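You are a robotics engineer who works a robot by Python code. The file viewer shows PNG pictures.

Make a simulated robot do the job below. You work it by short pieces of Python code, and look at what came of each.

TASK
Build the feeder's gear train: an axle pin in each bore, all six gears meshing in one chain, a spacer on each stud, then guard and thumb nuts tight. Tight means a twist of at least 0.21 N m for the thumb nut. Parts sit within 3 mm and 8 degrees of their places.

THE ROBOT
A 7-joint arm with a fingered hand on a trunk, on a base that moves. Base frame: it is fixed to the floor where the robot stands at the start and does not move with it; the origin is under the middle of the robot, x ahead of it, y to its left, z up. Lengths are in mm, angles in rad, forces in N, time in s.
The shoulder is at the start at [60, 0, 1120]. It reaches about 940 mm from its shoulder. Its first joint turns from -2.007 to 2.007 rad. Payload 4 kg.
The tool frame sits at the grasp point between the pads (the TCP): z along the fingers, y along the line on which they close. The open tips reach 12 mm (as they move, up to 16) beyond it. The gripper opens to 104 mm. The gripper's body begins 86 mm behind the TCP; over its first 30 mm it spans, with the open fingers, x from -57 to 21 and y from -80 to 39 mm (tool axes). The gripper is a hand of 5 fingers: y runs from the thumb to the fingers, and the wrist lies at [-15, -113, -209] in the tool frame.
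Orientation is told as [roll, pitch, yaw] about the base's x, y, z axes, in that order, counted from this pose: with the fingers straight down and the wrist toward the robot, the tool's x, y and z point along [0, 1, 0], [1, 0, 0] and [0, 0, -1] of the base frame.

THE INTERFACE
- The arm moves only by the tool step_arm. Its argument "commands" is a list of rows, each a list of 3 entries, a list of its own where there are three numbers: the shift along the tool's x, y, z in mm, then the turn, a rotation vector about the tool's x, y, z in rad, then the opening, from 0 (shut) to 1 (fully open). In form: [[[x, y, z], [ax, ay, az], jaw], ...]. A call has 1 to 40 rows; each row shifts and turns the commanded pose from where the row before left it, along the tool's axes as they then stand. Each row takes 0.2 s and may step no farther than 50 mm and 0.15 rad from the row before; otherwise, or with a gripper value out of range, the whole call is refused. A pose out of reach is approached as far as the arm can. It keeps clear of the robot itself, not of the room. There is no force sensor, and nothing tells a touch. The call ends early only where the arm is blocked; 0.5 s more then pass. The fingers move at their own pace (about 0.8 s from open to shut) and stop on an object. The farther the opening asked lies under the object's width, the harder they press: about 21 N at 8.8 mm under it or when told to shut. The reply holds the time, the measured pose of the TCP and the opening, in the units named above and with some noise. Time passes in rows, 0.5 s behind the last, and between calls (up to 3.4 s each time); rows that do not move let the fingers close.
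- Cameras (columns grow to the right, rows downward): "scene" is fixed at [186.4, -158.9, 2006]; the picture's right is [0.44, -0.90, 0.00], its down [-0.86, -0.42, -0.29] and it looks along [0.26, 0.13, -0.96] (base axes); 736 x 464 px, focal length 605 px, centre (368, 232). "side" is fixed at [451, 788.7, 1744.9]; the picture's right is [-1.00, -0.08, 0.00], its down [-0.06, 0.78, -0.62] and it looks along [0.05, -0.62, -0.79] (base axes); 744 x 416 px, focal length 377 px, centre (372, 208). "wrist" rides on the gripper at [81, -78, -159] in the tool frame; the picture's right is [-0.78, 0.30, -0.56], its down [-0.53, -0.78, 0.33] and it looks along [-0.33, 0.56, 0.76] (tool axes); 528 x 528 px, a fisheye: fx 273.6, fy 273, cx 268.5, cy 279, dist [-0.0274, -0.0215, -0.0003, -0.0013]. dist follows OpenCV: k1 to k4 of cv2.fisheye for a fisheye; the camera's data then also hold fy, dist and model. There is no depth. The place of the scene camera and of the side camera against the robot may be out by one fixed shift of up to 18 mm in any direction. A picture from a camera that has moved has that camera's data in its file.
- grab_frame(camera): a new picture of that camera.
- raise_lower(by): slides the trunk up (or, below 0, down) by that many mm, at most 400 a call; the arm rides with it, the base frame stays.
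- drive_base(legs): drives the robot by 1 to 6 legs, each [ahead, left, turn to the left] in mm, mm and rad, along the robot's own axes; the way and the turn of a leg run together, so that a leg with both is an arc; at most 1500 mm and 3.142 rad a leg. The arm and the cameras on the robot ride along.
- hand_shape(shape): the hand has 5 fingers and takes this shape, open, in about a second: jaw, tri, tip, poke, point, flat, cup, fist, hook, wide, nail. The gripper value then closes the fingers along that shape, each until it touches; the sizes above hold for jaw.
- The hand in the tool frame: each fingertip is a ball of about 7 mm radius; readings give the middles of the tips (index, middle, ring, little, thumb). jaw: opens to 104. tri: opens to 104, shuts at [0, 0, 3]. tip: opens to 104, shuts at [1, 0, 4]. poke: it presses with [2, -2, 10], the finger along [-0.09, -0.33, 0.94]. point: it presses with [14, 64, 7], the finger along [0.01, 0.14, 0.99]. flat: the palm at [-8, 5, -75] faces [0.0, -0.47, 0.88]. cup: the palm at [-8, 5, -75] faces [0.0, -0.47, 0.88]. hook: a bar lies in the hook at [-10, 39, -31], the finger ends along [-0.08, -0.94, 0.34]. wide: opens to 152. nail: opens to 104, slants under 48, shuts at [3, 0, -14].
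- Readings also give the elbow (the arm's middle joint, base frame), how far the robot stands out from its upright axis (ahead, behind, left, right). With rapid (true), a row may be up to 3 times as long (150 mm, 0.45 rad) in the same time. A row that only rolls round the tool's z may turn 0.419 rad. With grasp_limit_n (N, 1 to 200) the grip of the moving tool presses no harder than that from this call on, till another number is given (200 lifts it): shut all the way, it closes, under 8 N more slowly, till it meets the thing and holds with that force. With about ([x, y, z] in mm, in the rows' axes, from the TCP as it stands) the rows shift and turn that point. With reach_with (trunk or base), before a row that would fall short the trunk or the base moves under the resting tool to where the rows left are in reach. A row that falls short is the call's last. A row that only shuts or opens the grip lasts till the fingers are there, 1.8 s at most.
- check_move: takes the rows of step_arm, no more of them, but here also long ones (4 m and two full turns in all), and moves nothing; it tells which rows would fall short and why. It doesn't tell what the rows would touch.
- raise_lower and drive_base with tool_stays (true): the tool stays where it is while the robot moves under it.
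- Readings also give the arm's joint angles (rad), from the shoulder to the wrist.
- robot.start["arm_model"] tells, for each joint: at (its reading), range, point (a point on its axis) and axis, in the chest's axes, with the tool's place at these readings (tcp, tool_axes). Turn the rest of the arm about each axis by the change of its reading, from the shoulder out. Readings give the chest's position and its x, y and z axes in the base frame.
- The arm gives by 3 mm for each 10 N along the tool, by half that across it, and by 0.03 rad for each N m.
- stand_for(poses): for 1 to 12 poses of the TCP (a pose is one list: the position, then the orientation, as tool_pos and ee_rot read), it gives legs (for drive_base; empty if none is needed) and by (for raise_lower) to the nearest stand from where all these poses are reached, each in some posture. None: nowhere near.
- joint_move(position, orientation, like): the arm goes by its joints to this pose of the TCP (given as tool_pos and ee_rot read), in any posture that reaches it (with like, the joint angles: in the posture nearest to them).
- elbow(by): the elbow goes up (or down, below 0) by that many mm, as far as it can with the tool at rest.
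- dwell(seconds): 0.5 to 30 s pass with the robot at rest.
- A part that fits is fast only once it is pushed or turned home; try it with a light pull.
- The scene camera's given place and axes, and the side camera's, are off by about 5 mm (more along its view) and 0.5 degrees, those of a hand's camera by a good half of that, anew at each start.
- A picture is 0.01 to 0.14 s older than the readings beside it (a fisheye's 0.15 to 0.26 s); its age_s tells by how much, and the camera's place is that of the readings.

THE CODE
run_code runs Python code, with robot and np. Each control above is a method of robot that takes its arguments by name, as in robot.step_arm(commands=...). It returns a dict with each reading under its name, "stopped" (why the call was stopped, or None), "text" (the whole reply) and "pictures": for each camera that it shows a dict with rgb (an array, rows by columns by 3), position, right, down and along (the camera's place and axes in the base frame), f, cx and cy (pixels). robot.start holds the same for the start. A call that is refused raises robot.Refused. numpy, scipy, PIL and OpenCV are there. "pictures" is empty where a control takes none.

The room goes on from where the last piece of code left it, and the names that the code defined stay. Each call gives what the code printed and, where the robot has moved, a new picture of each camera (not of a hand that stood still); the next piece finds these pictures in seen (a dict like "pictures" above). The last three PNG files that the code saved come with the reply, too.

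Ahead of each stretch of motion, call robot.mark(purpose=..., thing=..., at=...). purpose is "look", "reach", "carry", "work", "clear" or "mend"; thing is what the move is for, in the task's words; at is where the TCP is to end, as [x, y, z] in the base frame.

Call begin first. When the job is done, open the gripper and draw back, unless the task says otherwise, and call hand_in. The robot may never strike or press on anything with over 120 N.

Request:
begin()

```text
The code runs in /workdir/runs/start0.
clock: 0.0
tool_pos: [300.1, -314.6, 1136.8]
ee_rot: [0.0, 0.0, -0.002]
gripper_width: 103.3
shape: jaw
fingertips: [[6.1, 58.2, 2.9], [-11.3, 58.9, 4.3], [-28.1, 58.5, 0.2], [-42.9, 57.9, -19.0], [0.2, -59.6, 2.5]]
joint angles: [1.124, 0.07, -0.087, 1.859, 0.702, 1.075, -1.513]
elbow: [70.3, -21.9, 1469.6]
trunk travel left (down, up): [-700.0, 290.0]
robot x, y, heading: [2.2, 2.6, 0.005]
stands out: [375.0, 276.0, 276.0, 377.0]
chest position: [-0.1, -1.2, 1119.8]
chest axes: [[1.0, 0.0, -0.0004], [0.0, 1.0, 0.0001], [0.0004, -0.0001, 1.0]]
at 0 s; pictures: scene, wrist, side
```

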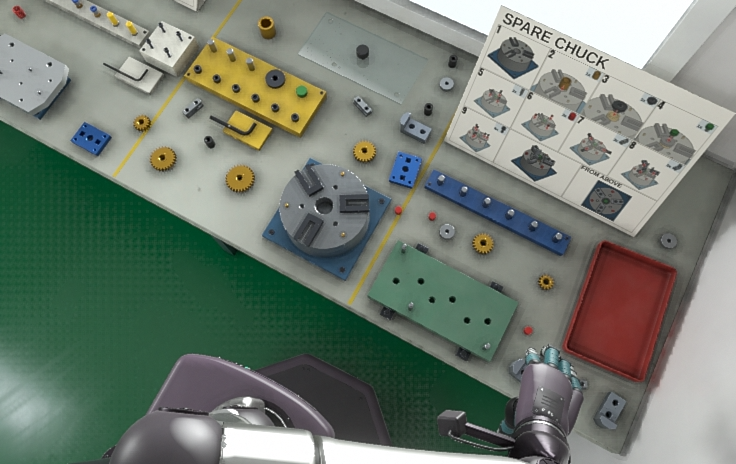

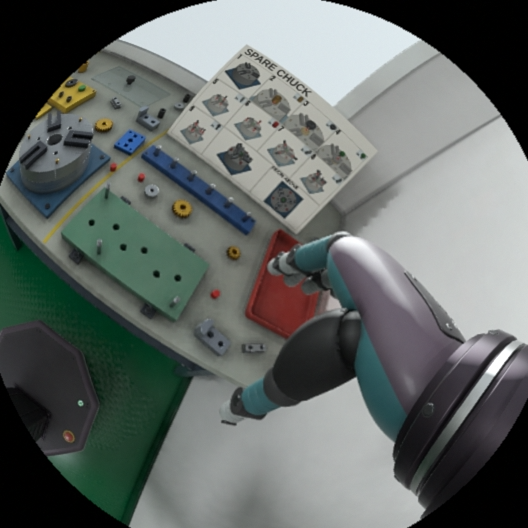

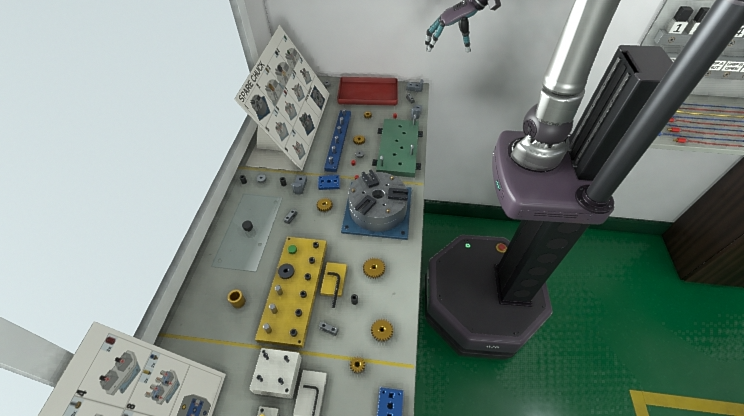

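```python
from PIL import Image
import cv2, json
print({k:v for k,v in robot.start.items() if k not in('pictures','text')})
P=robot.start['pictures']
for k,v in P.items(): print(k,{a:b for a,b in v.items() if a!='rgb'})
def up(rgb,box,s,name):
    im=Image.fromarray(rgb).crop(box); im=im.resize((im.width*s,im.height*s),Image.BICUBIC); im.save(name)
up(P['scene']['rgb'],(340,130,700,450),4,'a.png')
up(P['scene']['rgb'],(0,0,470,290),3,'b.png')
up(P['side']['rgb'],(0,0,744,416),2,'c.png')
```

```text
{'stopped': None, 'clock': 0.0, 'tool_pos': [300.1, -314.6, 1136.8], 'ee_rot': [0.0, 0.0, -0.002], 'gripper_width': 103.3, 'shape': 'jaw', 'fingertips': [[6.1, 58.2, 2.9], [-11.3, 58.9, 4.3], [-28.1, 58.5, 0.2], [-42.9, 57.9, -19.0], [0.2, -59.6, 2.5]], 'joint angles': [1.124, 0.07, -0.087, 1.859, 0.702, 1.075, -1.513], 'elbow': [70.3, -21.9, 1469.6], 'trunk travel left (down, up)': [-700.0, 290.0], 'robot x, y, heading': [2.2, 2.6, 0.005], 'stands out': [375.0, 276.0, 276.0, 377.0], 'chest position': [-0.1, -1.2, 1119.8], 'chest axes': [[1.0, 0.0, -0.0004], [0.0, 1.0, 0.0001], [0.0004, -0.0001, 1.0]], 'arm_model': {'at': [1.12452, 0.06912, -0.08796, 1.85808, 0.70197, 1.07565, -1.51233], 'range': [[-1.95477, 1.95477], [-0.31416, 2.70526], [-2.56563, 2.56563], [0.03491, 2.6529], [-2.86234, 2.86234], [-2.00713, 2.00713], [-3.00197, 3.00197]], 'point': [[59.6, 0.2, -99.9], [59.6, 0.2, 0.1], [62.7, -6.4, 104.9], [69.9, -21.6, 349.3], [106.5, -120.0, 310.3], [184.3, -329.1, 227.4], [226.5, -329.1, 171.5]], 'axis': [[0.0004, -0.0001, -1.0], [0.9021, 0.4316, 0.0003], [0.0294, -0.0622, 0.9976], [0.9364, 0.3509, -0.0058], [0.327, -0.8785, -0.3484], [0.7972, 0.0585, 0.6009], [0.6019, -0.0002, -0.7985]], 'slides': [False, False, False, False, False, False, False], 'tcp': [297.9, -314.1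, 18.2], 'tool_axes': [[0.0, 1.0, -0.0002], [1.0, 0.0, 0.0002], [0.0002, -0.0002, -1.0]]}}
scene {'position': array([ 186.4, -158.9, 2006. ]), 'right': array([ 0.4421, -0.8969,  0.    ]), 'down': array([-0.8579, -0.4229, -0.2919]), 'along': array([ 0.2618,  0.1291, -0.9564]), 'f': 605.3, 'cx': 368.0, 'cy': 232.0, 'age_s': 0.045}
wrist {'position': array([ 222. , -233.2, 1296.8]), 'right': array([ 0.296 , -0.7765,  0.5562]), 'down': array([-0.7765, -0.5348, -0.3333]), 'along': array([ 0.5562, -0.3332, -0.7612]), 'f': 273.6, 'cx': 268.5, 'cy': 279.0, 'fy': 273.0, 'dist': array([-0.0274, -0.0215, -0.0003, -0.0013]), 'model': 'fisheye', 'age_s': 0.179}
side {'position': array([ 451. ,  788.7, 1744.9]), 'right': array([-0.9966, -0.0822,  0.    ]), 'down': array([-0.0647,  0.7841, -0.6172]), 'along': array([ 0.0507, -0.6151, -0.7868]), 'f': 376.9, 'cx': 372.0, 'cy': 208.0, 'age_s': 0.027}
at 0 s; pictures: a.png, b.png, c.png
```

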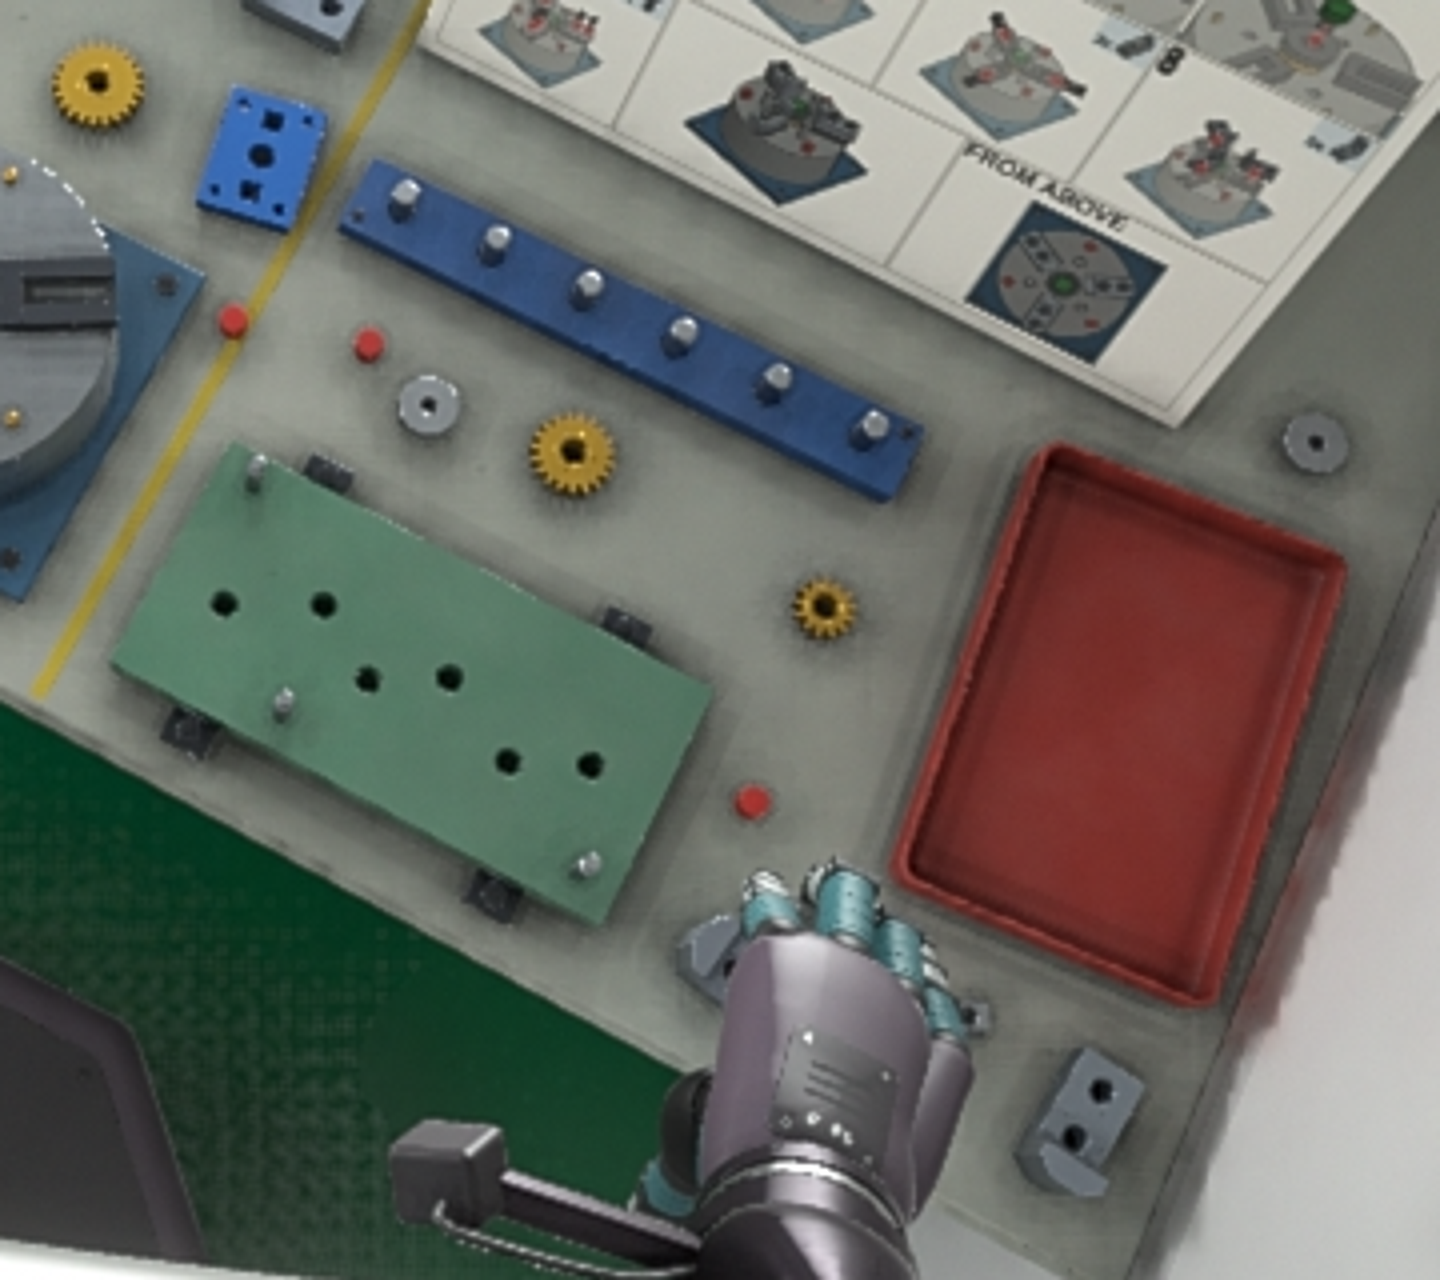

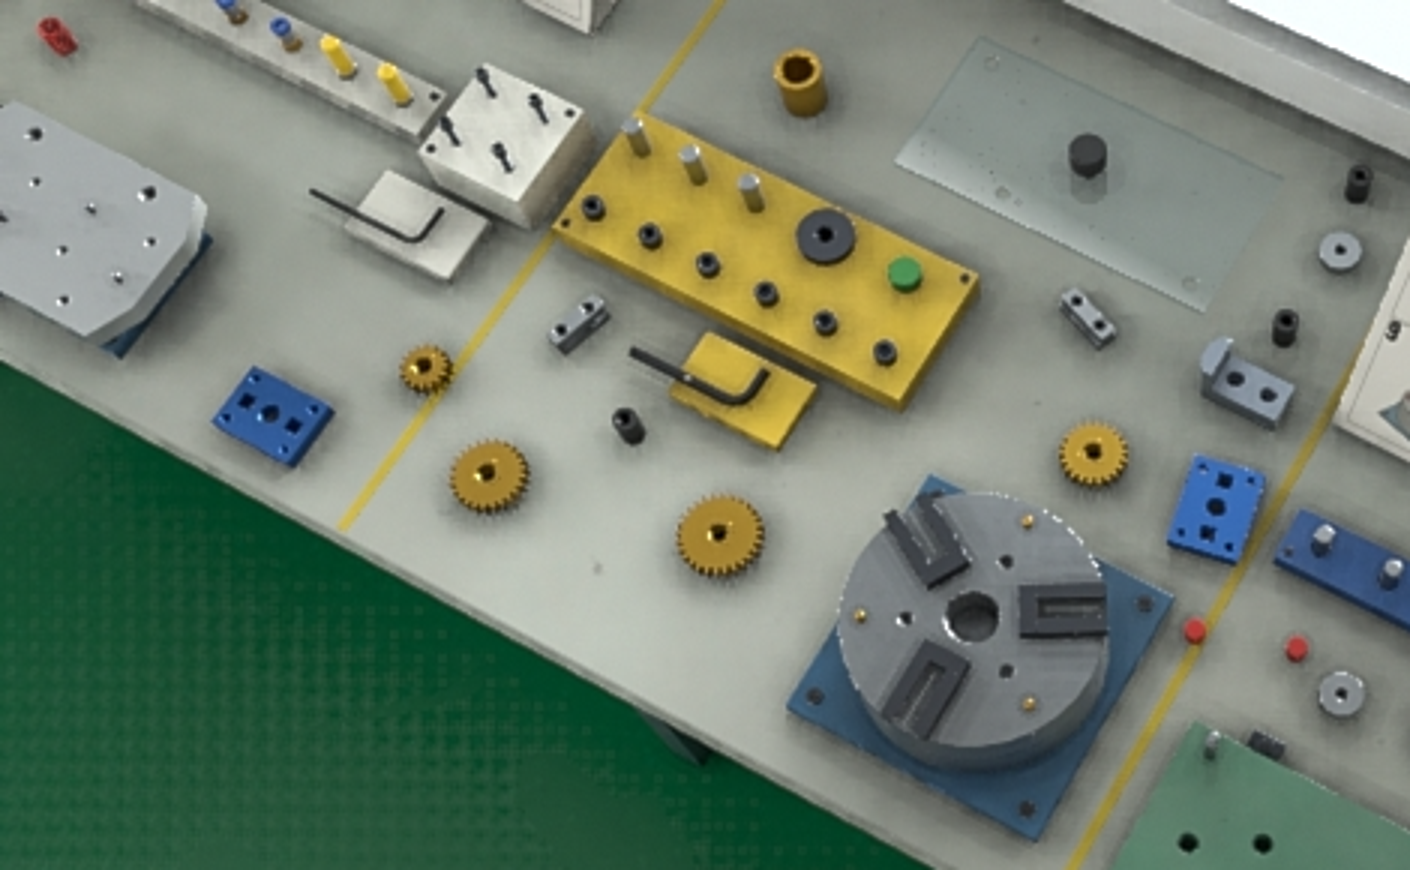

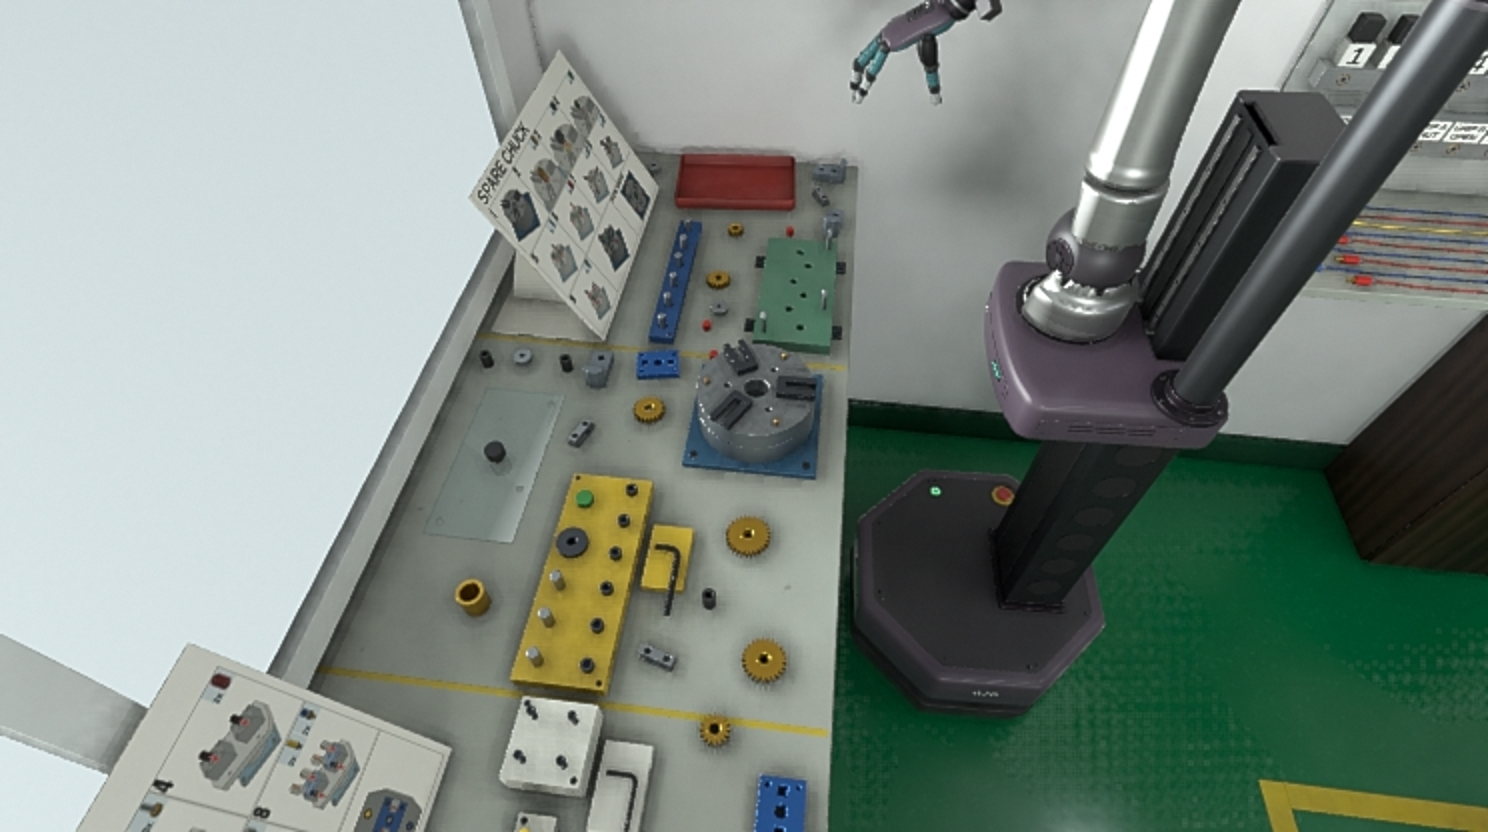

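```python
def avg(cam,n=8):
    L=[]
    for i in range(n):
        r=robot.grab_frame(camera=cam)
        p=r['pictures'][cam]; L.append(p['rgb'].astype(np.float32))
    q=dict(p); q['rgb']=np.clip(np.mean(L,0)+.5,0,255).astype(np.uint8); q['f32']=np.mean(L,0)
    return q,r
S0,r=avg('scene'); print({k:v for k,v in r.items() if k!='pictures'})
D0,r=avg('side'); W0,r=avg('wrist')
print(r['clock'])
up(W0['rgb'],(0,40,360,400),4,'a.png')
up(D0['rgb'],(200,60,440,300),6,'b.png')
up(S0['rgb'],(280,0,480,200),7,'c.png')
```

```text
{'stopped': None, 'text': 'taken', 'taken': ''}
Traceback (most recent call last):
  File "code2", line 11, in <module>
    print(r['clock'])
          ~^^^^^^^^^
KeyError: 'clock'
at 0 s; pictures: none, as the robot has not moved
```

```python
up(W0['rgb'],(0,40,360,400),4,'a.png')
up(D0['rgb'],(200,60,440,300),6,'b.png')
up(S0['rgb'],(280,0,480,200),7,'c.png')
```

```text
at 0 s; pictures: a.png, b.png, c.png
```

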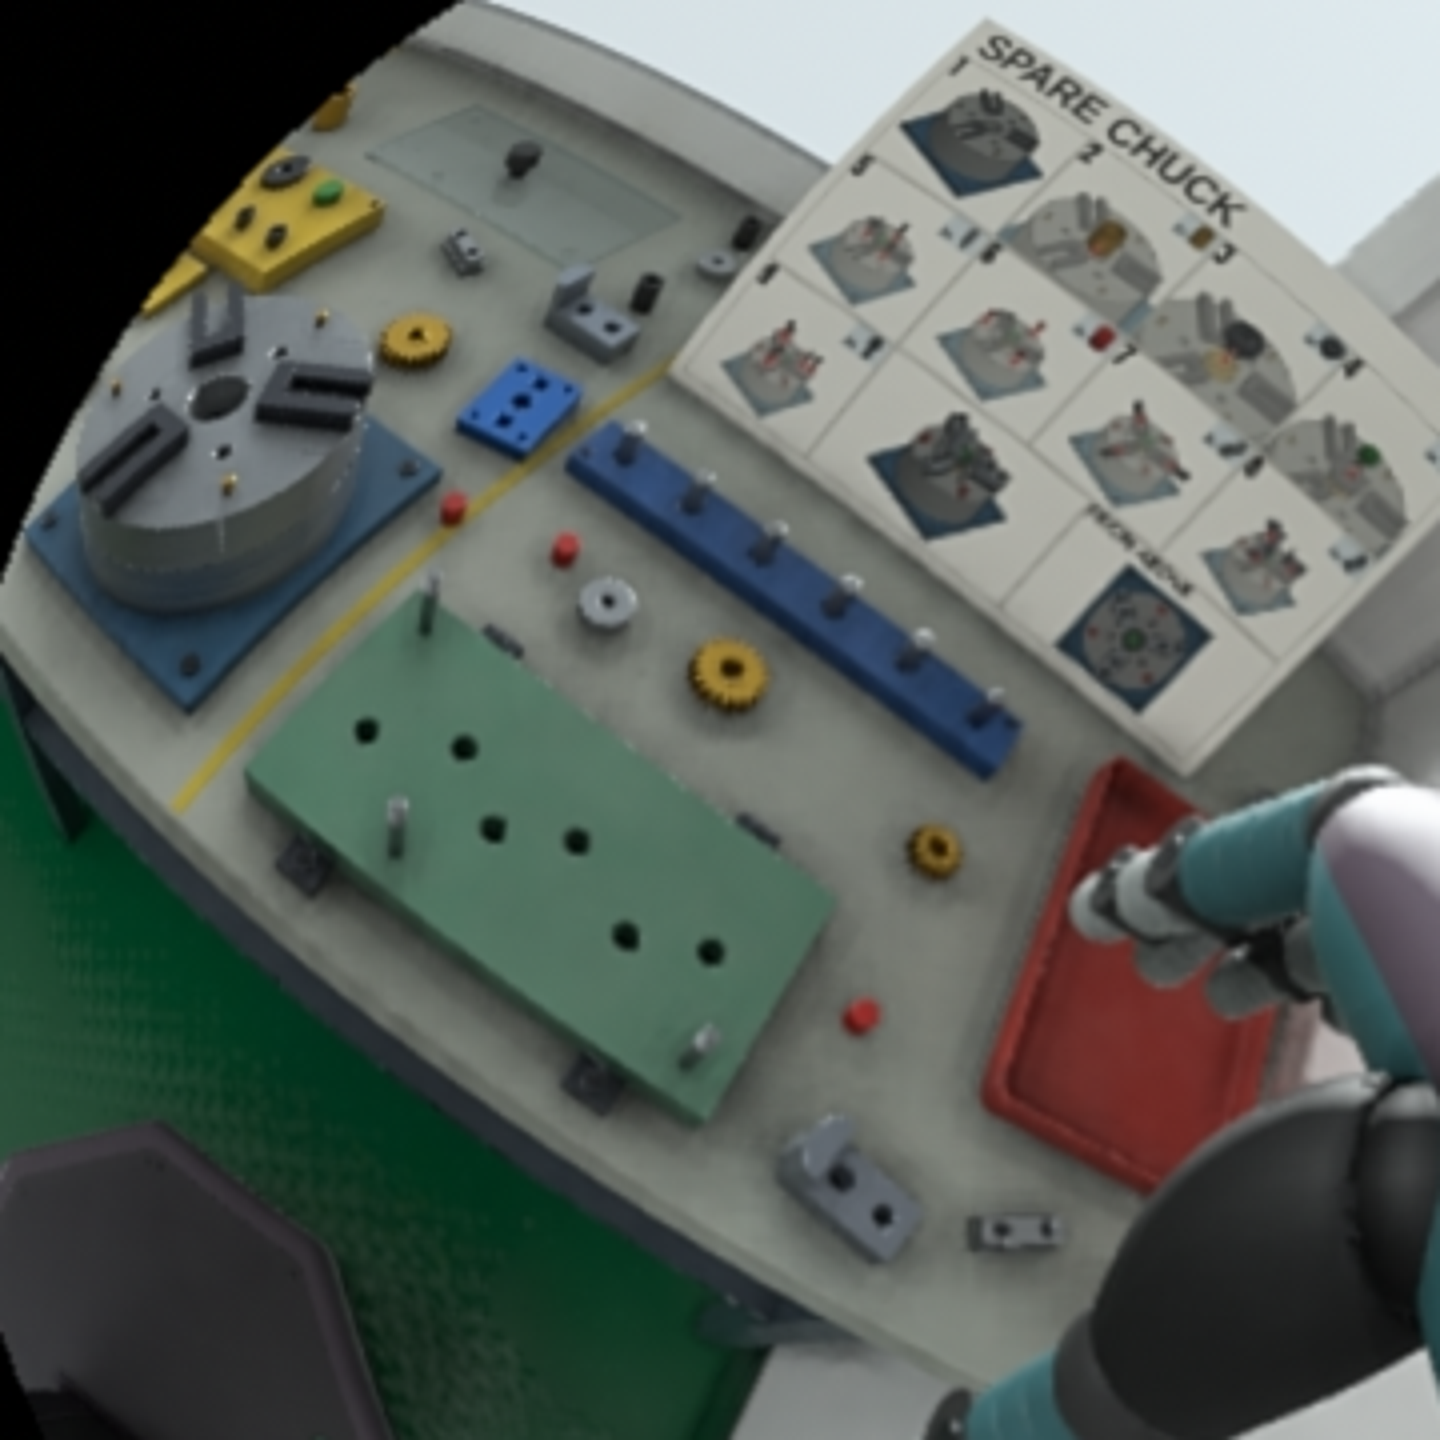

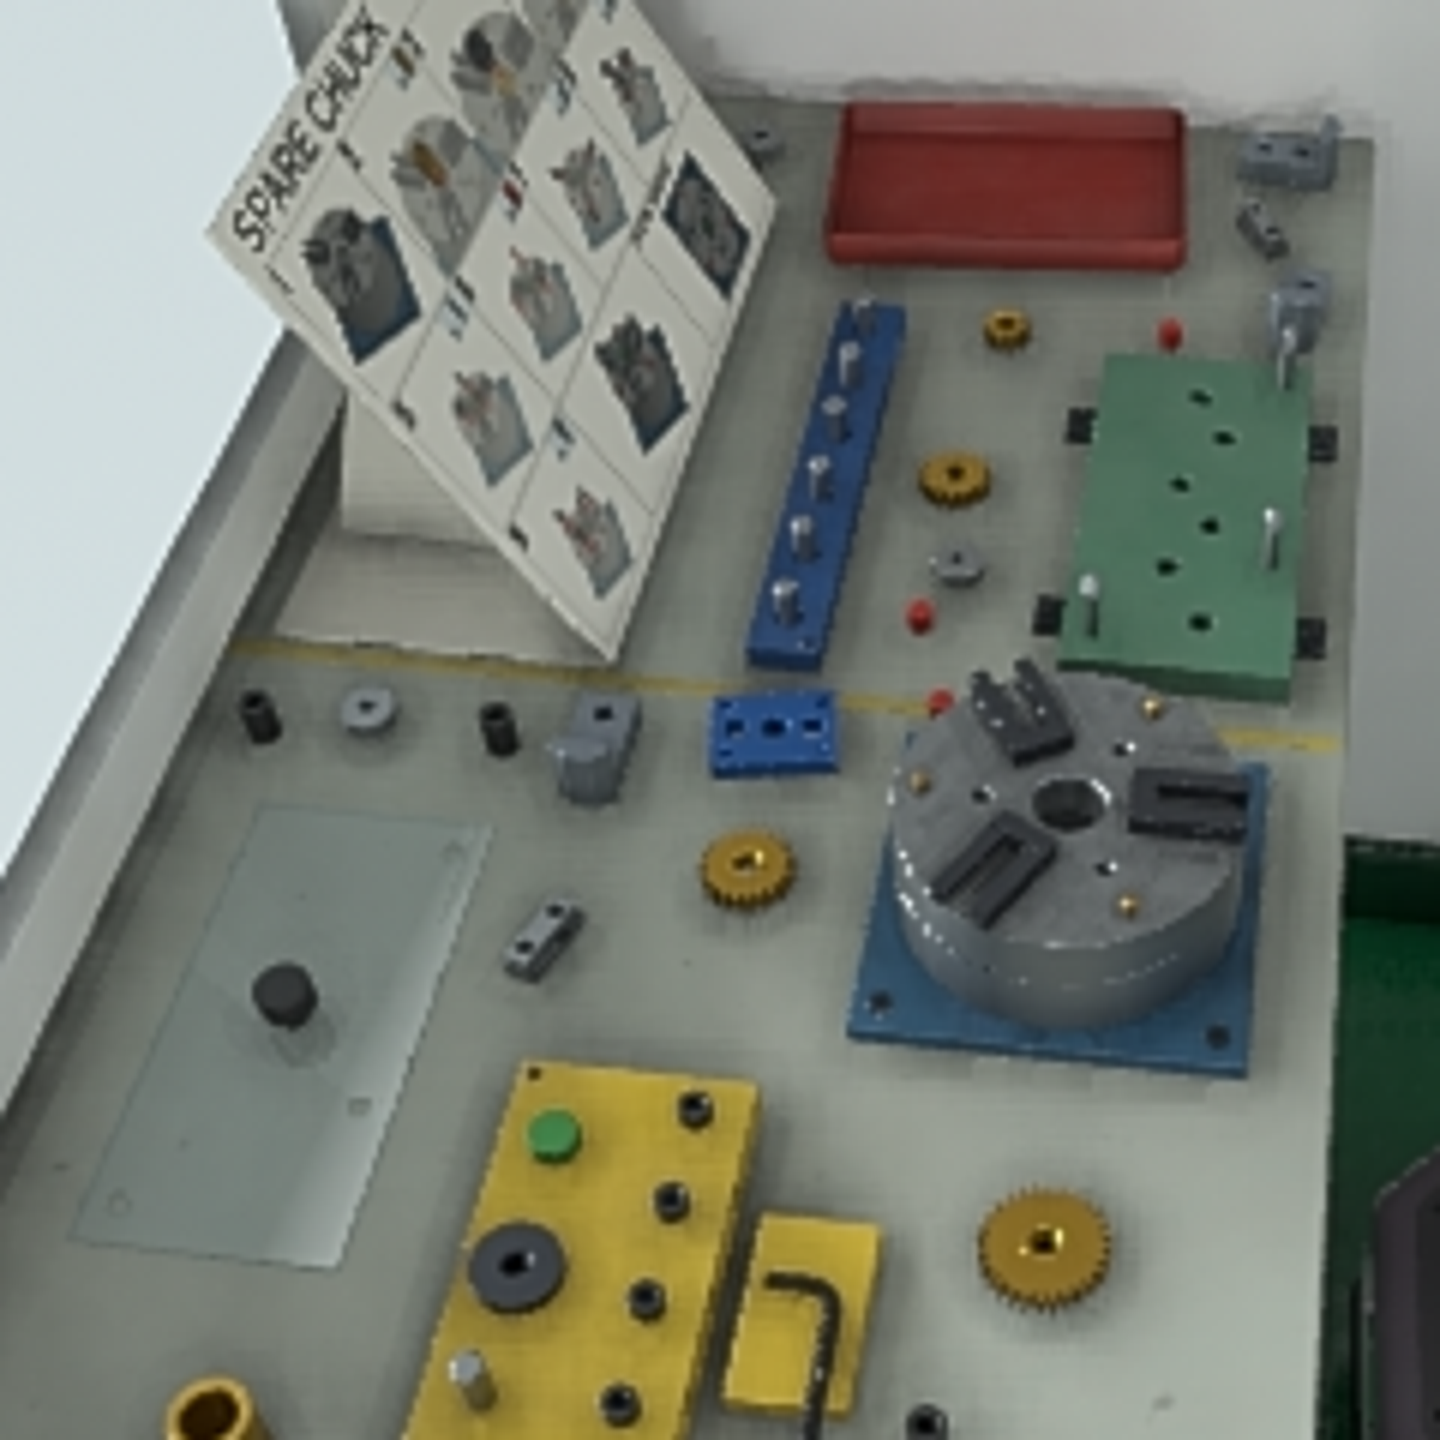

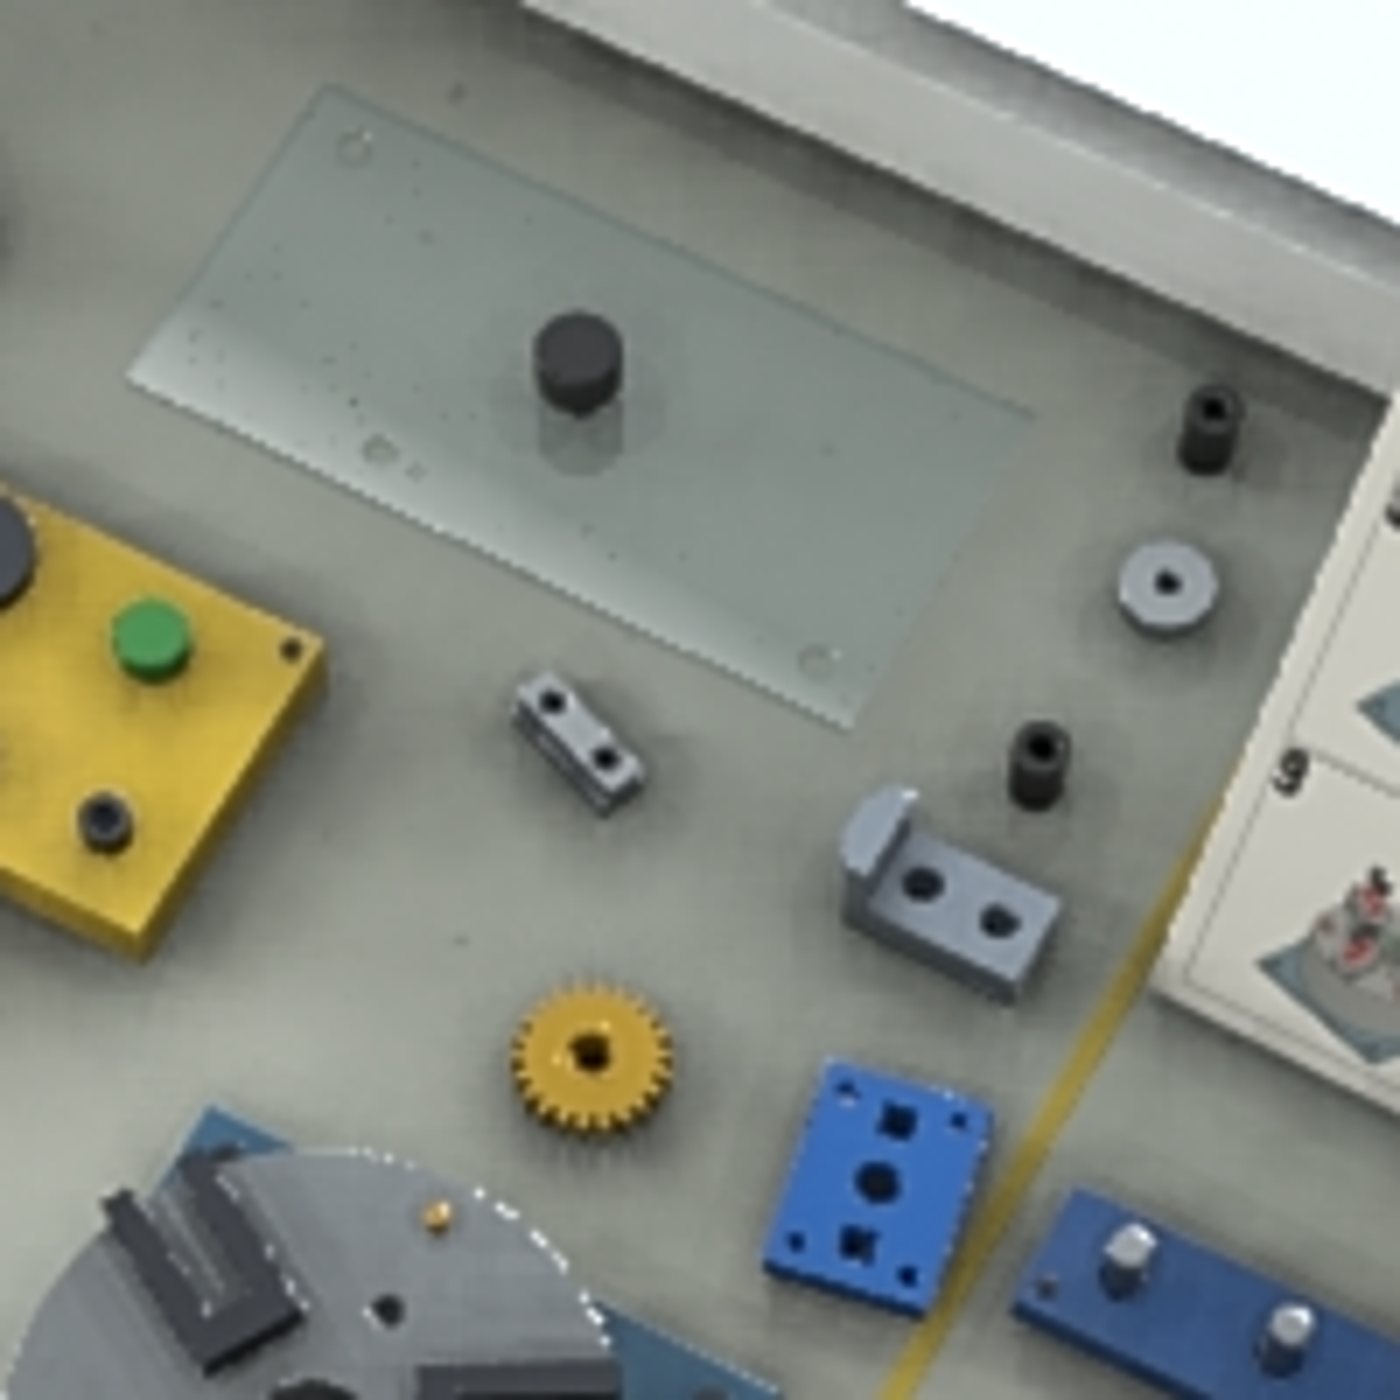

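```python
from scipy.spatial.transform import Rotation as Rot
from scipy.optimize import least_squares
np.set_printoptions(precision=2,suppress=True,linewidth=160)
def camR(c): 
    M=np.array([c['right'],c['down'],c['along']]).T
    u,s,vt=np.linalg.svd(M); return u@vt
def mk(c,dp=(0,0,0),dr=(0,0,0)):
    d=dict(c); R=Rot.from_rotvec(dr).as_matrix()@camR(c)
    d['position']=np.array(c['position'])+dp; d['right'],d['down'],d['along']=R.T; return d
def proj(c,X):
    X=np.asarray(X,float); p=(X-c['position'])@camR(c)
    if c.get('model')=='fisheye':
        r=np.hypot(p[...,0],p[...,1])+1e-12; th=np.arctan2(r,p[...,2]); k=c['dist']
        td=th*(1+k[0]*th**2+k[1]*th**4+k[2]*th**6+k[3]*th**8)
        return np.stack([c['f']*td*p[...,0]/r+c['cx'],c['fy']*td*p[...,1]/r+c['cy']],-1)
    return np.stack([c['f']*p[...,0]/p[...,2]+c['cx'],c['f']*p[...,1]/p[...,2]+c['cy']],-1)
def ray(c,uv):
    u,v=uv
    if c.get('model')=='fisheye':
        x=(u-c['cx'])/c['f']; y=(v-c['cy'])/c['fy']; td=np.hypot(x,y)+1e-12; th=td;k=c['dist']
        for i in range(30): th=td/(1+k[0]*th**2+k[1]*th**4+k[2]*th**6+k[3]*th**8)
        d=np.array([np.sin(th)*x/td,np.sin(th)*y/td,np.cos(th)])
    else: d=np.array([(u-c['cx'])/c['f'],(v-c['cy'])/c['f'],1]); d/=np.linalg.norm(d)
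    return camR(c)@d
def onz(c,uv,z):
    d=ray(c,uv); return c['position']+d*(z-c['position'][2])/d[2]
def tri(obs):
    A=np.zeros((3,3));b=np.zeros(3)
    for c,uv in obs:
        d=ray(c,uv); M=np.eye(3)-np.outer(d,d); A+=M;b+=M@c['position']
    return np.linalg.solve(A,b)
def cv(o,s,L): return [np.array(o)+np.array(p)/s for p in L]
names=['b0','b1','b2','b3','b4','b5','s0','s1','s2','p0','p1','p2','p3','p4','p5','gM1','gS1','n0']
sc=dict(zip(names,cv((340,130),4,[(224,603),(323,605),(368,679),(449,678),(507,762),(590,765),(258,463),(285,697),(588,862),(405,191),(497,237),(590,283),(684,329),(779,376),(875,424),(573,450),(824,606),(428,403)])))
wr=dict(zip(names,cv((0,40),4,[(366,730),(463,747),(492,828),(576,840),(625,936),(710,951),(435,578),(398,803),(707,1036),(636,428),(705,477),(777,528),(851,582),(924,637),(995,695),(731,668),(937,847),(608,601)])))
sd=dict(zip(names,cv((200,60),6,[(1200,622),(1166,567),(1210,525),(1180,484),(1225,438),(1200,397),(1088,585),(1273,517),(1290,335),(785,588),(802,524),(819,464),(834,405),(849,350),(863,300),(955,472),(1007,322),(957,558)])))
for n,a,b,c in [('gM2',(590,1053),(748,860),(417,334)),('n1',(1167,582),(367,706),(716,262)),('sp0',(1041,746),(496,714),(651,280)),('sp1',(1213,407),(256,702),(751,222)),('knob',(579,348),(283,988),(524,152)),('gh0',(354,148),(119,1203),None),('gh1',(379,449),(359,1105),None),('gh2',(818,661),(455,852),None),('green',(151,634),(554,1132),(328,189))]:
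    sc[n]=cv((280,0),7,[a])[0]; sd[n]=cv((200,60),6,[b])[0]
    if c: wr[n]=cv((0,40),4,[c])[0]
sc['n2']=cv((340,130),4,[(1316,441)])[0]; sd['n2']=cv((200,60),6,[(760,135)])[0]
for n,a,b in [('gL1',(718,533),(748,533)),('gL2',(487,473),(763,659)),('gS2',(423,366),(715,729)),('sp2',(624,418),(709,595))]:
    sc[n]=np.array(a)/3; sd[n]=np.array(b)/2
allN=list(sc)
X0=np.array([tri([(S0,sc[n]),(D0,sd[n])]) for n in allN])
def cams(x): return mk(S0,x[0:3]+x[3:6],x[6:9]),mk(D0,x[0:3]+x[9:12],x[12:15]),mk(W0,x[15:18],x[18:21])
def res(x):
    cs=cams(x); X=x[21:].reshape(-1,3); r=[]
    for c,o in zip(cs,(sc,sd,wr)):
        for i,n in enumerate(allN):
            if n in o: r+=list((proj(c,X[i])-o[n])/0.35)
    r+=list(x[0:3]/9)+list(x[3:6]/4)+list(x[6:9]/.006)+list(x[9:12]/4)+list(x[12:15]/.006)+list(x[15:18]/2)+list(x[18:21]/.004)
    r+=list((X[:6,2]-X[:6,2].mean())/.2)+list((X[9:15,2]-X[9:15,2].mean())/.3)+list((X[6:9,2]-X[6:9,2].mean())/.3)
    return np.array(r)
so=least_squares(res,np.r_[np.zeros(21),X0.ravel()],x_scale='jac')
print(so.cost,so.x[:21]); SC,SD,WC=cams(so.x)
OBJ=dict(zip(allN,so.x[21:].reshape(-1,3)))
for n in allN: print(n,OBJ[n])
print([np.linalg.norm(OBJ['b%d'%i]-OBJ['b%d'%(i+1)]) for i in range(5)])
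```

```text
16.38562047700012 [-7.14 12.65 -1.93 -0.25  2.11 -0.7   0.01  0.    0.   -1.16  0.39  0.32 -0.   -0.   -0.    0.35 -0.62  0.1   0.   -0.   -0.  ]
b0 [422.71 -73.83 868.63]
b1 [ 443.1  -116.39  868.62]
b2 [ 419.72 -150.62  868.64]
b3 [ 437.45 -184.64  868.62]
b4 [ 412.86 -225.65  868.62]
b5 [ 428.77 -260.83  868.63]
s0 [482.82 -61.33 905.71]
s1 [ 387.71 -119.73  905.85]
s2 [ 379.72 -273.63  905.87]
p0 [647.21 -65.78 885.96]
p1 [ 645.   -116.44  885.95]
p2 [ 642.98 -166.76  885.98]
p3 [ 641.2  -217.14  886.02]
p4 [ 639.12 -267.05  886.04]
p5 [ 636.48 -316.85  885.92]
gM1 [ 569.2  -193.83  860.31]
gS1 [ 550.39 -332.56  860.24]
n0 [ 559.84 -120.61  861.11]
gM2 [643.23 103.01 860.73]
n1 [860.9   15.02 860.25]
sp0 [787.36  24.63 871.24]
sp1 [915.68  25.71 870.84]
knob [847.22 208.29 874.04]
gh0 [898.5  314.07 847.67]
gh1 [802.46 255.51 850.73]
gh2 [795.16 101.1  850.09]
green [701.22 278.71 877.76]
n2 [ 733.32 -517.81  861.36]
gL1 [478.   305.37 858.97]
gL2 [447.36 472.16 855.34]
gS2 [496.8  556.37 855.05]
sp2 [520.1  401.86 869.25]
[np.float64(47.19584011895992), np.float64(41.45616412586606), np.float64(38.35831954071045), np.float64(47.8148734743834), np.float64(38.6210469581715)]
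at 0 s; pictures: none, as the robot has not moved
```

```python
def rect(c,ctr,half,z,ppm,img=None):
    # top view: up=+x, left=+y
    n=int(2*half*ppm); a=(np.arange(n)+.5)/ppm-half
    Y,X=np.meshgrid(ctr[1]-a,ctr[0]-a)
    uv=proj(c,np.stack([X,Y,np.full_like(X,z)],-1))-0.5
    im=c['rgb'] if img is None else img
    return cv2.remap(im,uv[...,0].astype(np.float32),uv[...,1].astype(np.float32),cv2.INTER_CUBIC)
S0b,_=avg('scene',16); D0b,_=avg('side',16)
SC['rgb']=S0b['rgb'];SD['rgb']=D0b['rgb'];SC['f32']=S0b['f32'];SD['f32']=D0b['f32']
G=['gS1','gS2','gM1','gM2','gL1','gL2']
rows=[]
for c in (SC,SD):
    row=[]
    for g in G:
        uv=(sc if c is SC else sd)[g]; p=onz(c,uv,860)
        t=rect(c,p,35,860,4).copy()
        for rr in (15,20,25,30): 
            for a in (0,90,180,270): cv2.circle(t,(int(140+rr*4*np.cos(np.radians(a))),int(140+rr*4*np.sin(np.radians(a)))),1,(255,0,0),-1)
        row.append(t)
        # tooth count
        im=c['f32']; yel=(im[...,0]+im[...,1])/2-im[...,2]
        best=[]
        for rr in np.arange(11,30,.5):
            an=np.arange(360)*np.pi/180
            q=proj(c,np.stack([p[0]+rr*np.cos(an),p[1]+rr*np.sin(an),860+0*an],-1))-.5
            v=cv2.remap(im[...,0].copy(),q[None,:,0].astype(np.float32),q[None,:,1].astype(np.float32),cv2.INTER_CUBIC)[0]
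            F=np.abs(np.fft.rfft(v))/180; k=10+np.argmax(F[10:40]); best.append((round(F[k],1),k,rr))
        print(g,p,[(float(a),int(b),float(d)) for a,b,d in sorted(best)[::-1][:4]])
    rows.append(np.hstack(row))
Image.fromarray(np.vstack(rows)).save('a.png')
t=rect(SC,(620,30),620,850,1.2); Image.fromarray(t).save('b.png')
```

```text
gS1 [ 550.76 -332.6   860.  ] [(17.5, 13, 13.0), (17.200000762939453, 13, 13.5), (16.700000762939453, 13, 12.5), (15.800000190734863, 13, 14.0)]
gS2 [495.72 553.32 860.  ] [(14.100000381469727, 15, 16.0), (13.800000190734863, 15, 15.5), (13.399999618530273, 15, 16.5), (12.600000381469727, 15, 15.0)]
gM1 [ 569.52 -193.8   860.  ] [(20.399999618530273, 19, 19.5), (20.0, 19, 20.0), (19.700000762939453, 19, 19.0), (18.600000381469727, 19, 20.5)]
gM2 [643.44 103.46 860.  ] [(24.600000381469727, 22, 22.0), (24.200000762939453, 22, 21.5), (23.299999237060547, 22, 22.5), (21.799999237060547, 22, 21.0)]
gL1 [477.48 305.   860.  ] [(17.899999618530273, 28, 28.0), (17.600000381469727, 28, 27.5), (17.0, 28, 28.5), (16.299999237060547, 28, 27.0)]
gL2 [446.09 469.68 860.  ] [(14.600000381469727, 25, 24.5), (14.199999809265137, 25, 25.0), (13.699999809265137, 25, 24.0), (12.600000381469727, 25, 25.5)]
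gS1 [ 550.6  -334.04  860.  ] [(2.299999952316284, 10, 20.0), (2.299999952316284, 10, 19.5), (2.299999952316284, 10, 19.0), (2.299999952316284, 10, 18.5)]
gS2 [496.19 557.81 860.  ] [(17.799999237060547, 15, 16.0), (17.799999237060547, 15, 15.5), (16.700000762939453, 15, 15.0), (16.399999618530273, 15, 16.5)]
gM1 [ 568.73 -194.07  860.  ] [(2.700000047683716, 14, 21.0), (2.700000047683716, 14, 20.5), (2.5999999046325684, 14, 20.0), (2.5, 12, 18.5)]
gM2 [643.07 102.48 860.  ] [(3.799999952316284, 23, 23.0), (3.700000047683716, 23, 23.5), (3.5999999046325684, 24, 24.5), (3.5999999046325684, 24, 24.0)]
gL1 [478.38 305.82 860.  ] [(6.099999904632568, 29, 28.5), (6.099999904632568, 29, 28.0), (5.800000190734863, 29, 29.0), (5.800000190734863, 29, 27.5)]
gL2 [447.56 473.83 860.  ] [(9.300000190734863, 23, 23.5), (9.199999809265137, 23, 24.0), (8.800000190734863, 23, 23.0), (8.5, 23, 24.5)]
at 0 s; pictures: a.png, b.png
```

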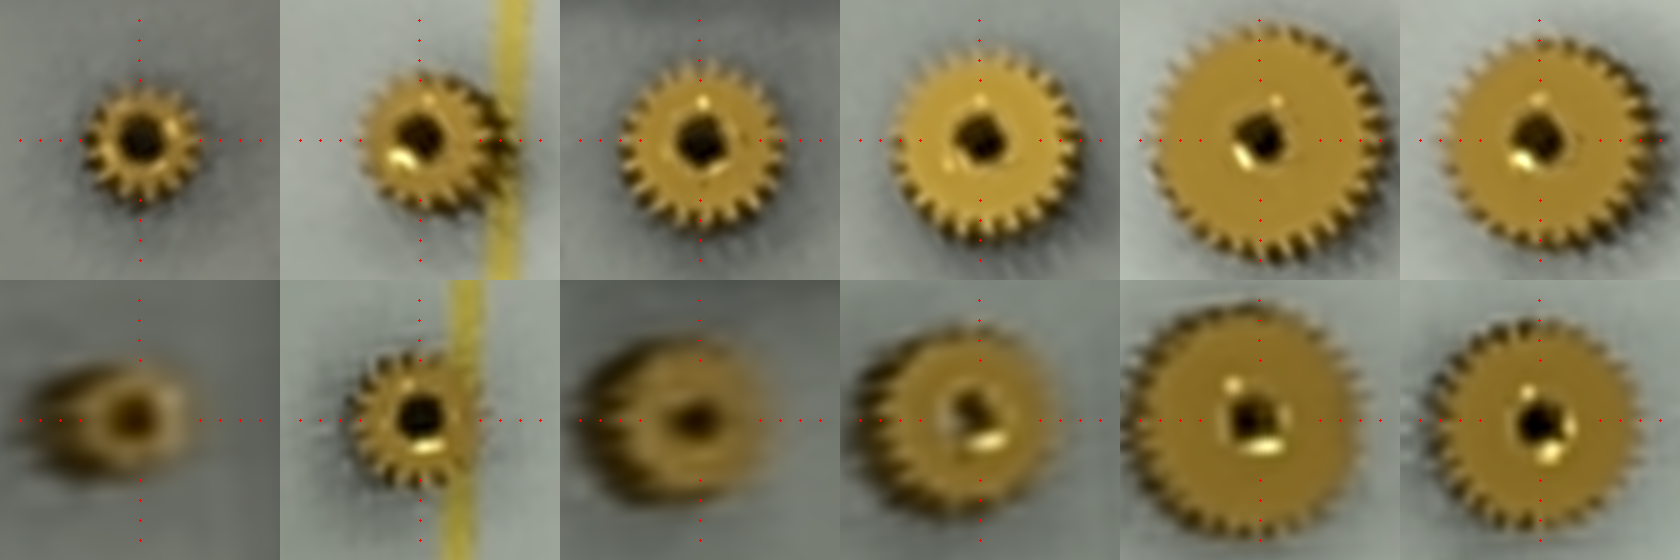

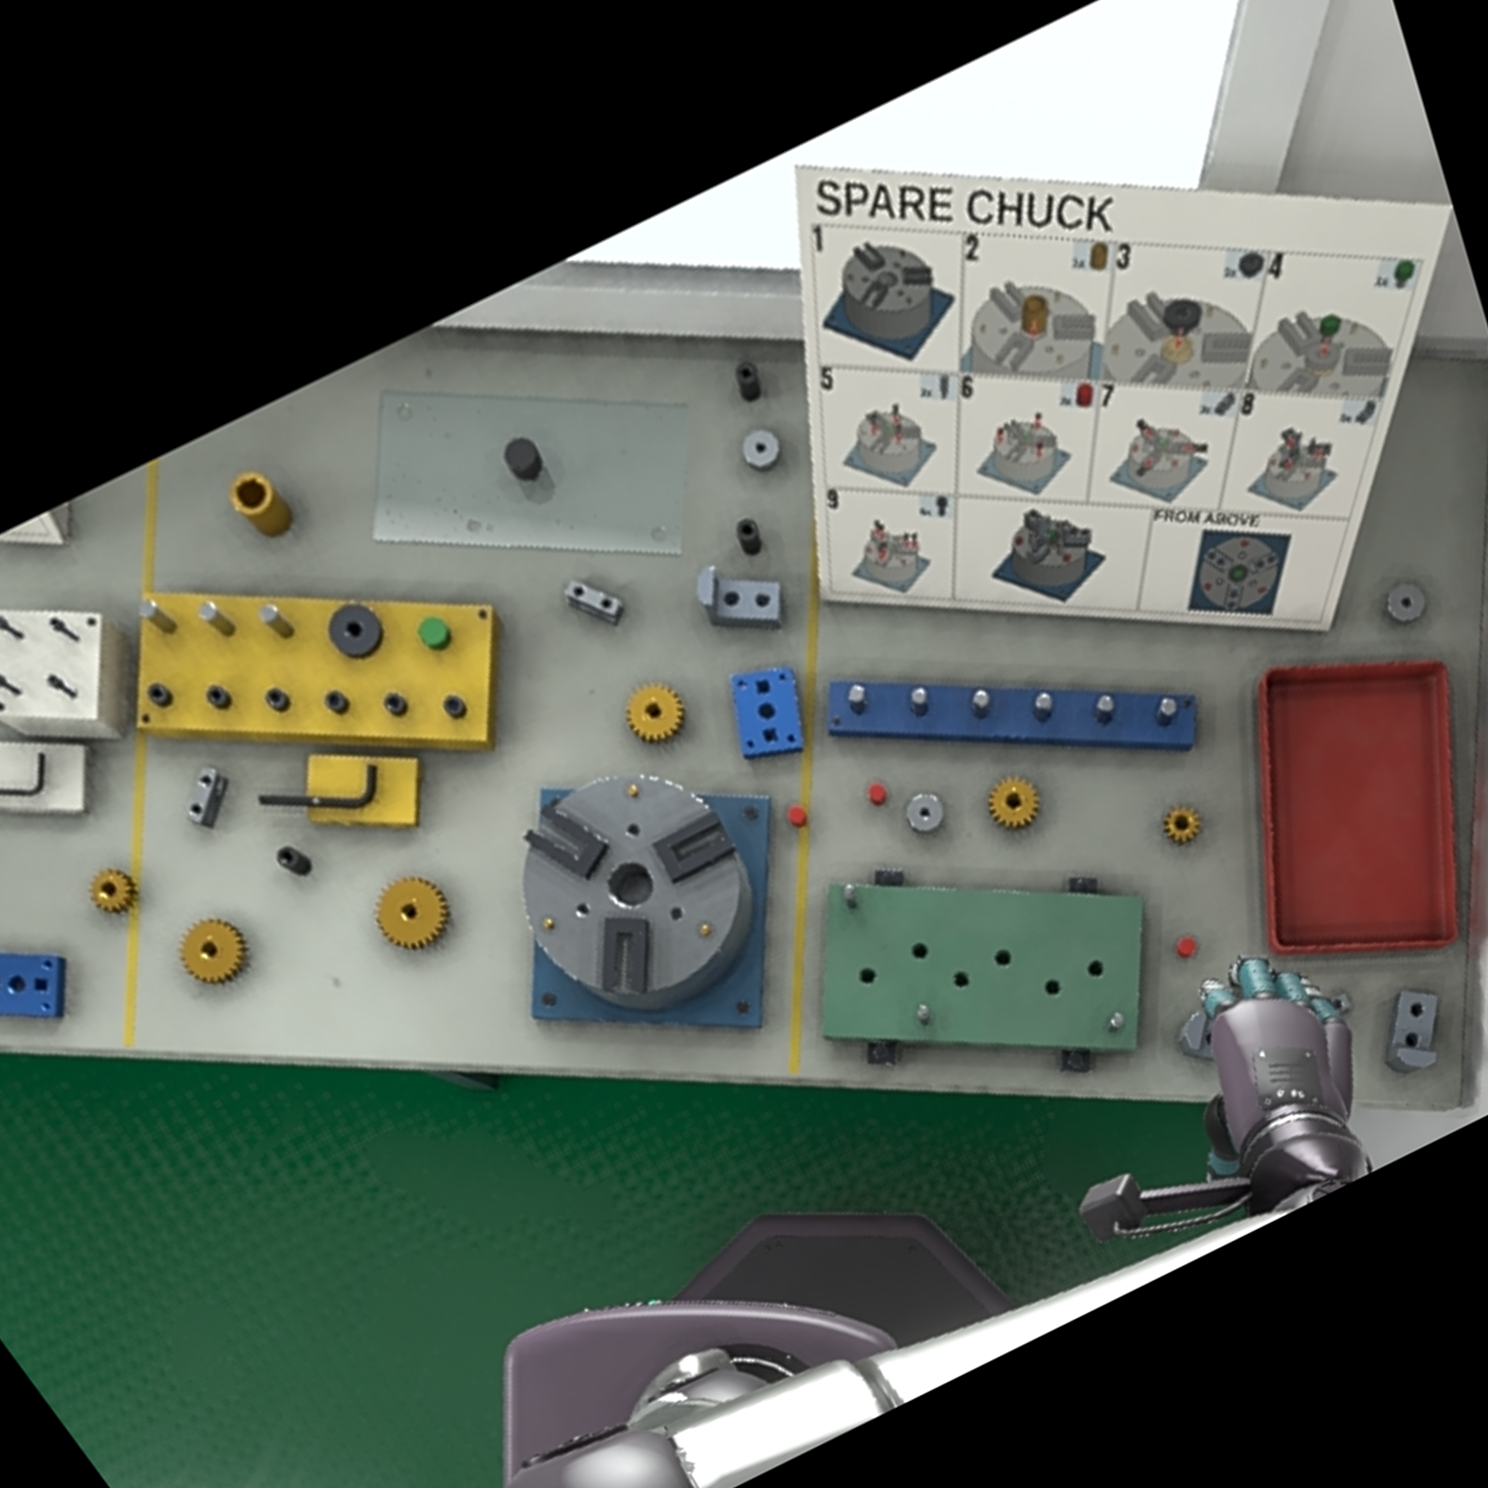

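```python
import time
t=time.time()
for i in range(5):
    p=robot.grab_frame(camera='wrist')['pictures']['wrist']; print(p['position'],np.round(p['along'],4).tolist(),np.round(p['right'],4).tolist(),p['age_s'])
print(time.time()-t)
AM=robot.start['arm_model']
R0=np.array([[0,1,0],[1,0,0],[0,0,-1.]]).T
def Rof(rpy): return Rot.from_euler('xyz',rpy).as_matrix()@R0
def rpyof(R): return Rot.from_matrix(R@R0.T).as_euler('xyz')
AP=np.array(AM['point']);AA=np.array(AM['axis']);AA/=np.linalg.norm(AA,axis=1)[:,None];Q0=np.array(AM['at']);QR=np.array(AM['range'])
def fk(q,chest=(0,0,1120),hd=0):
    R=np.eye(3);t=np.zeros(3);pts=[]
    for i in range(7):
        pts.append(R@AP[i]+t)
        Ri=Rot.from_rotvec(AA[i]*(q[i]-Q0[i])).as_matrix()
        t=t+R@(AP[i]-Ri@AP[i]);R=R@Ri
    H=Rot.from_euler('z',hd).as_matrix()
    return H@(R@np.array(AM['tcp'])+t)+chest,H@R@np.array(AM['tool_axes']).T,np.array(pts)@H.T+chest
print(fk(robot.start['joint angles']))
print(onz(SC,(230,247),0),onz(SC,(230,247),400),onz(SC,(214,236),800))
print('table edge',onz(SC,(100,172),850),onz(SC,(500,400),850),onz(SC,(622,458),850),onz(SC,(735,172),850))
# poster corners
print('poster',tri([(SC,(501,6)),(SD,(234.2,98.3))]),tri([(SC,(733,113)),(SD,(279.5,25))]),tri([(SC,(445,141)),(SD,(302,170))]),tri([(SC,(633,236)),(SD,(329.5,94))]))
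print('chuck',tri([(SC,(324,205)),(SD,(378,194))]))
up(W0['rgb'],(200,200,528,528),4,'a.png')
up(D0b['rgb'],(400,0,520,70),10,'b.png')
```

```text
[ 222.  -233.2 1296.8] [0.5562, -0.3332, -0.7612] [0.296, -0.7765, 0.5562] 0.179
[ 222.  -233.2 1296.8] [0.5562, -0.3332, -0.7612] [0.296, -0.7765, 0.5562] 0.179
[ 222.  -233.2 1296.8] [0.5562, -0.3332, -0.7612] [0.296, -0.7765, 0.5562] 0.179
[ 222.  -233.2 1296.8] [0.5562, -0.3332, -0.7612] [0.296, -0.7765, 0.5562] 0.179
[ 222.  -233.2 1296.8] [0.5562, -0.3332, -0.7612] [0.296, -0.7765, 0.5562] 0.179
3.0234506130218506
(array([ 298.27, -313.65, 1137.53]), array([[-0.,  1., -0.],
       [ 1.,  0.,  0.],
       [ 0., -0., -1.]]), array([[  59.6 ,    0.2 , 1020.1 ],
       [  59.6 ,    0.2 , 1120.1 ],
       [  62.74,   -6.48, 1224.89],
       [  70.04,  -21.87, 1469.28],
       [ 106.76, -120.15, 1430.09],
       [ 184.82, -329.  , 1346.79],
       [ 226.99, -328.89, 1290.86]]))
[464.75 543.72   0.  ] [407.7  406.38 400.  ] [356.54 310.89 800.  ]
table edge [364.32 573.76 850.  ] [ 309.67 -339.79  850.  ] [ 313.6  -572.99  850.  ] [ 937.73 -596.77  850.  ]
poster [ 890.26  -43.   1114.78] [ 862.48 -460.21 1116.16] [740.29 -36.38 852.12] [ 713.6  -453.93  853.23]
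chuck [482.59 107.87 924.78]
at 0 s; pictures: a.png, b.png
```

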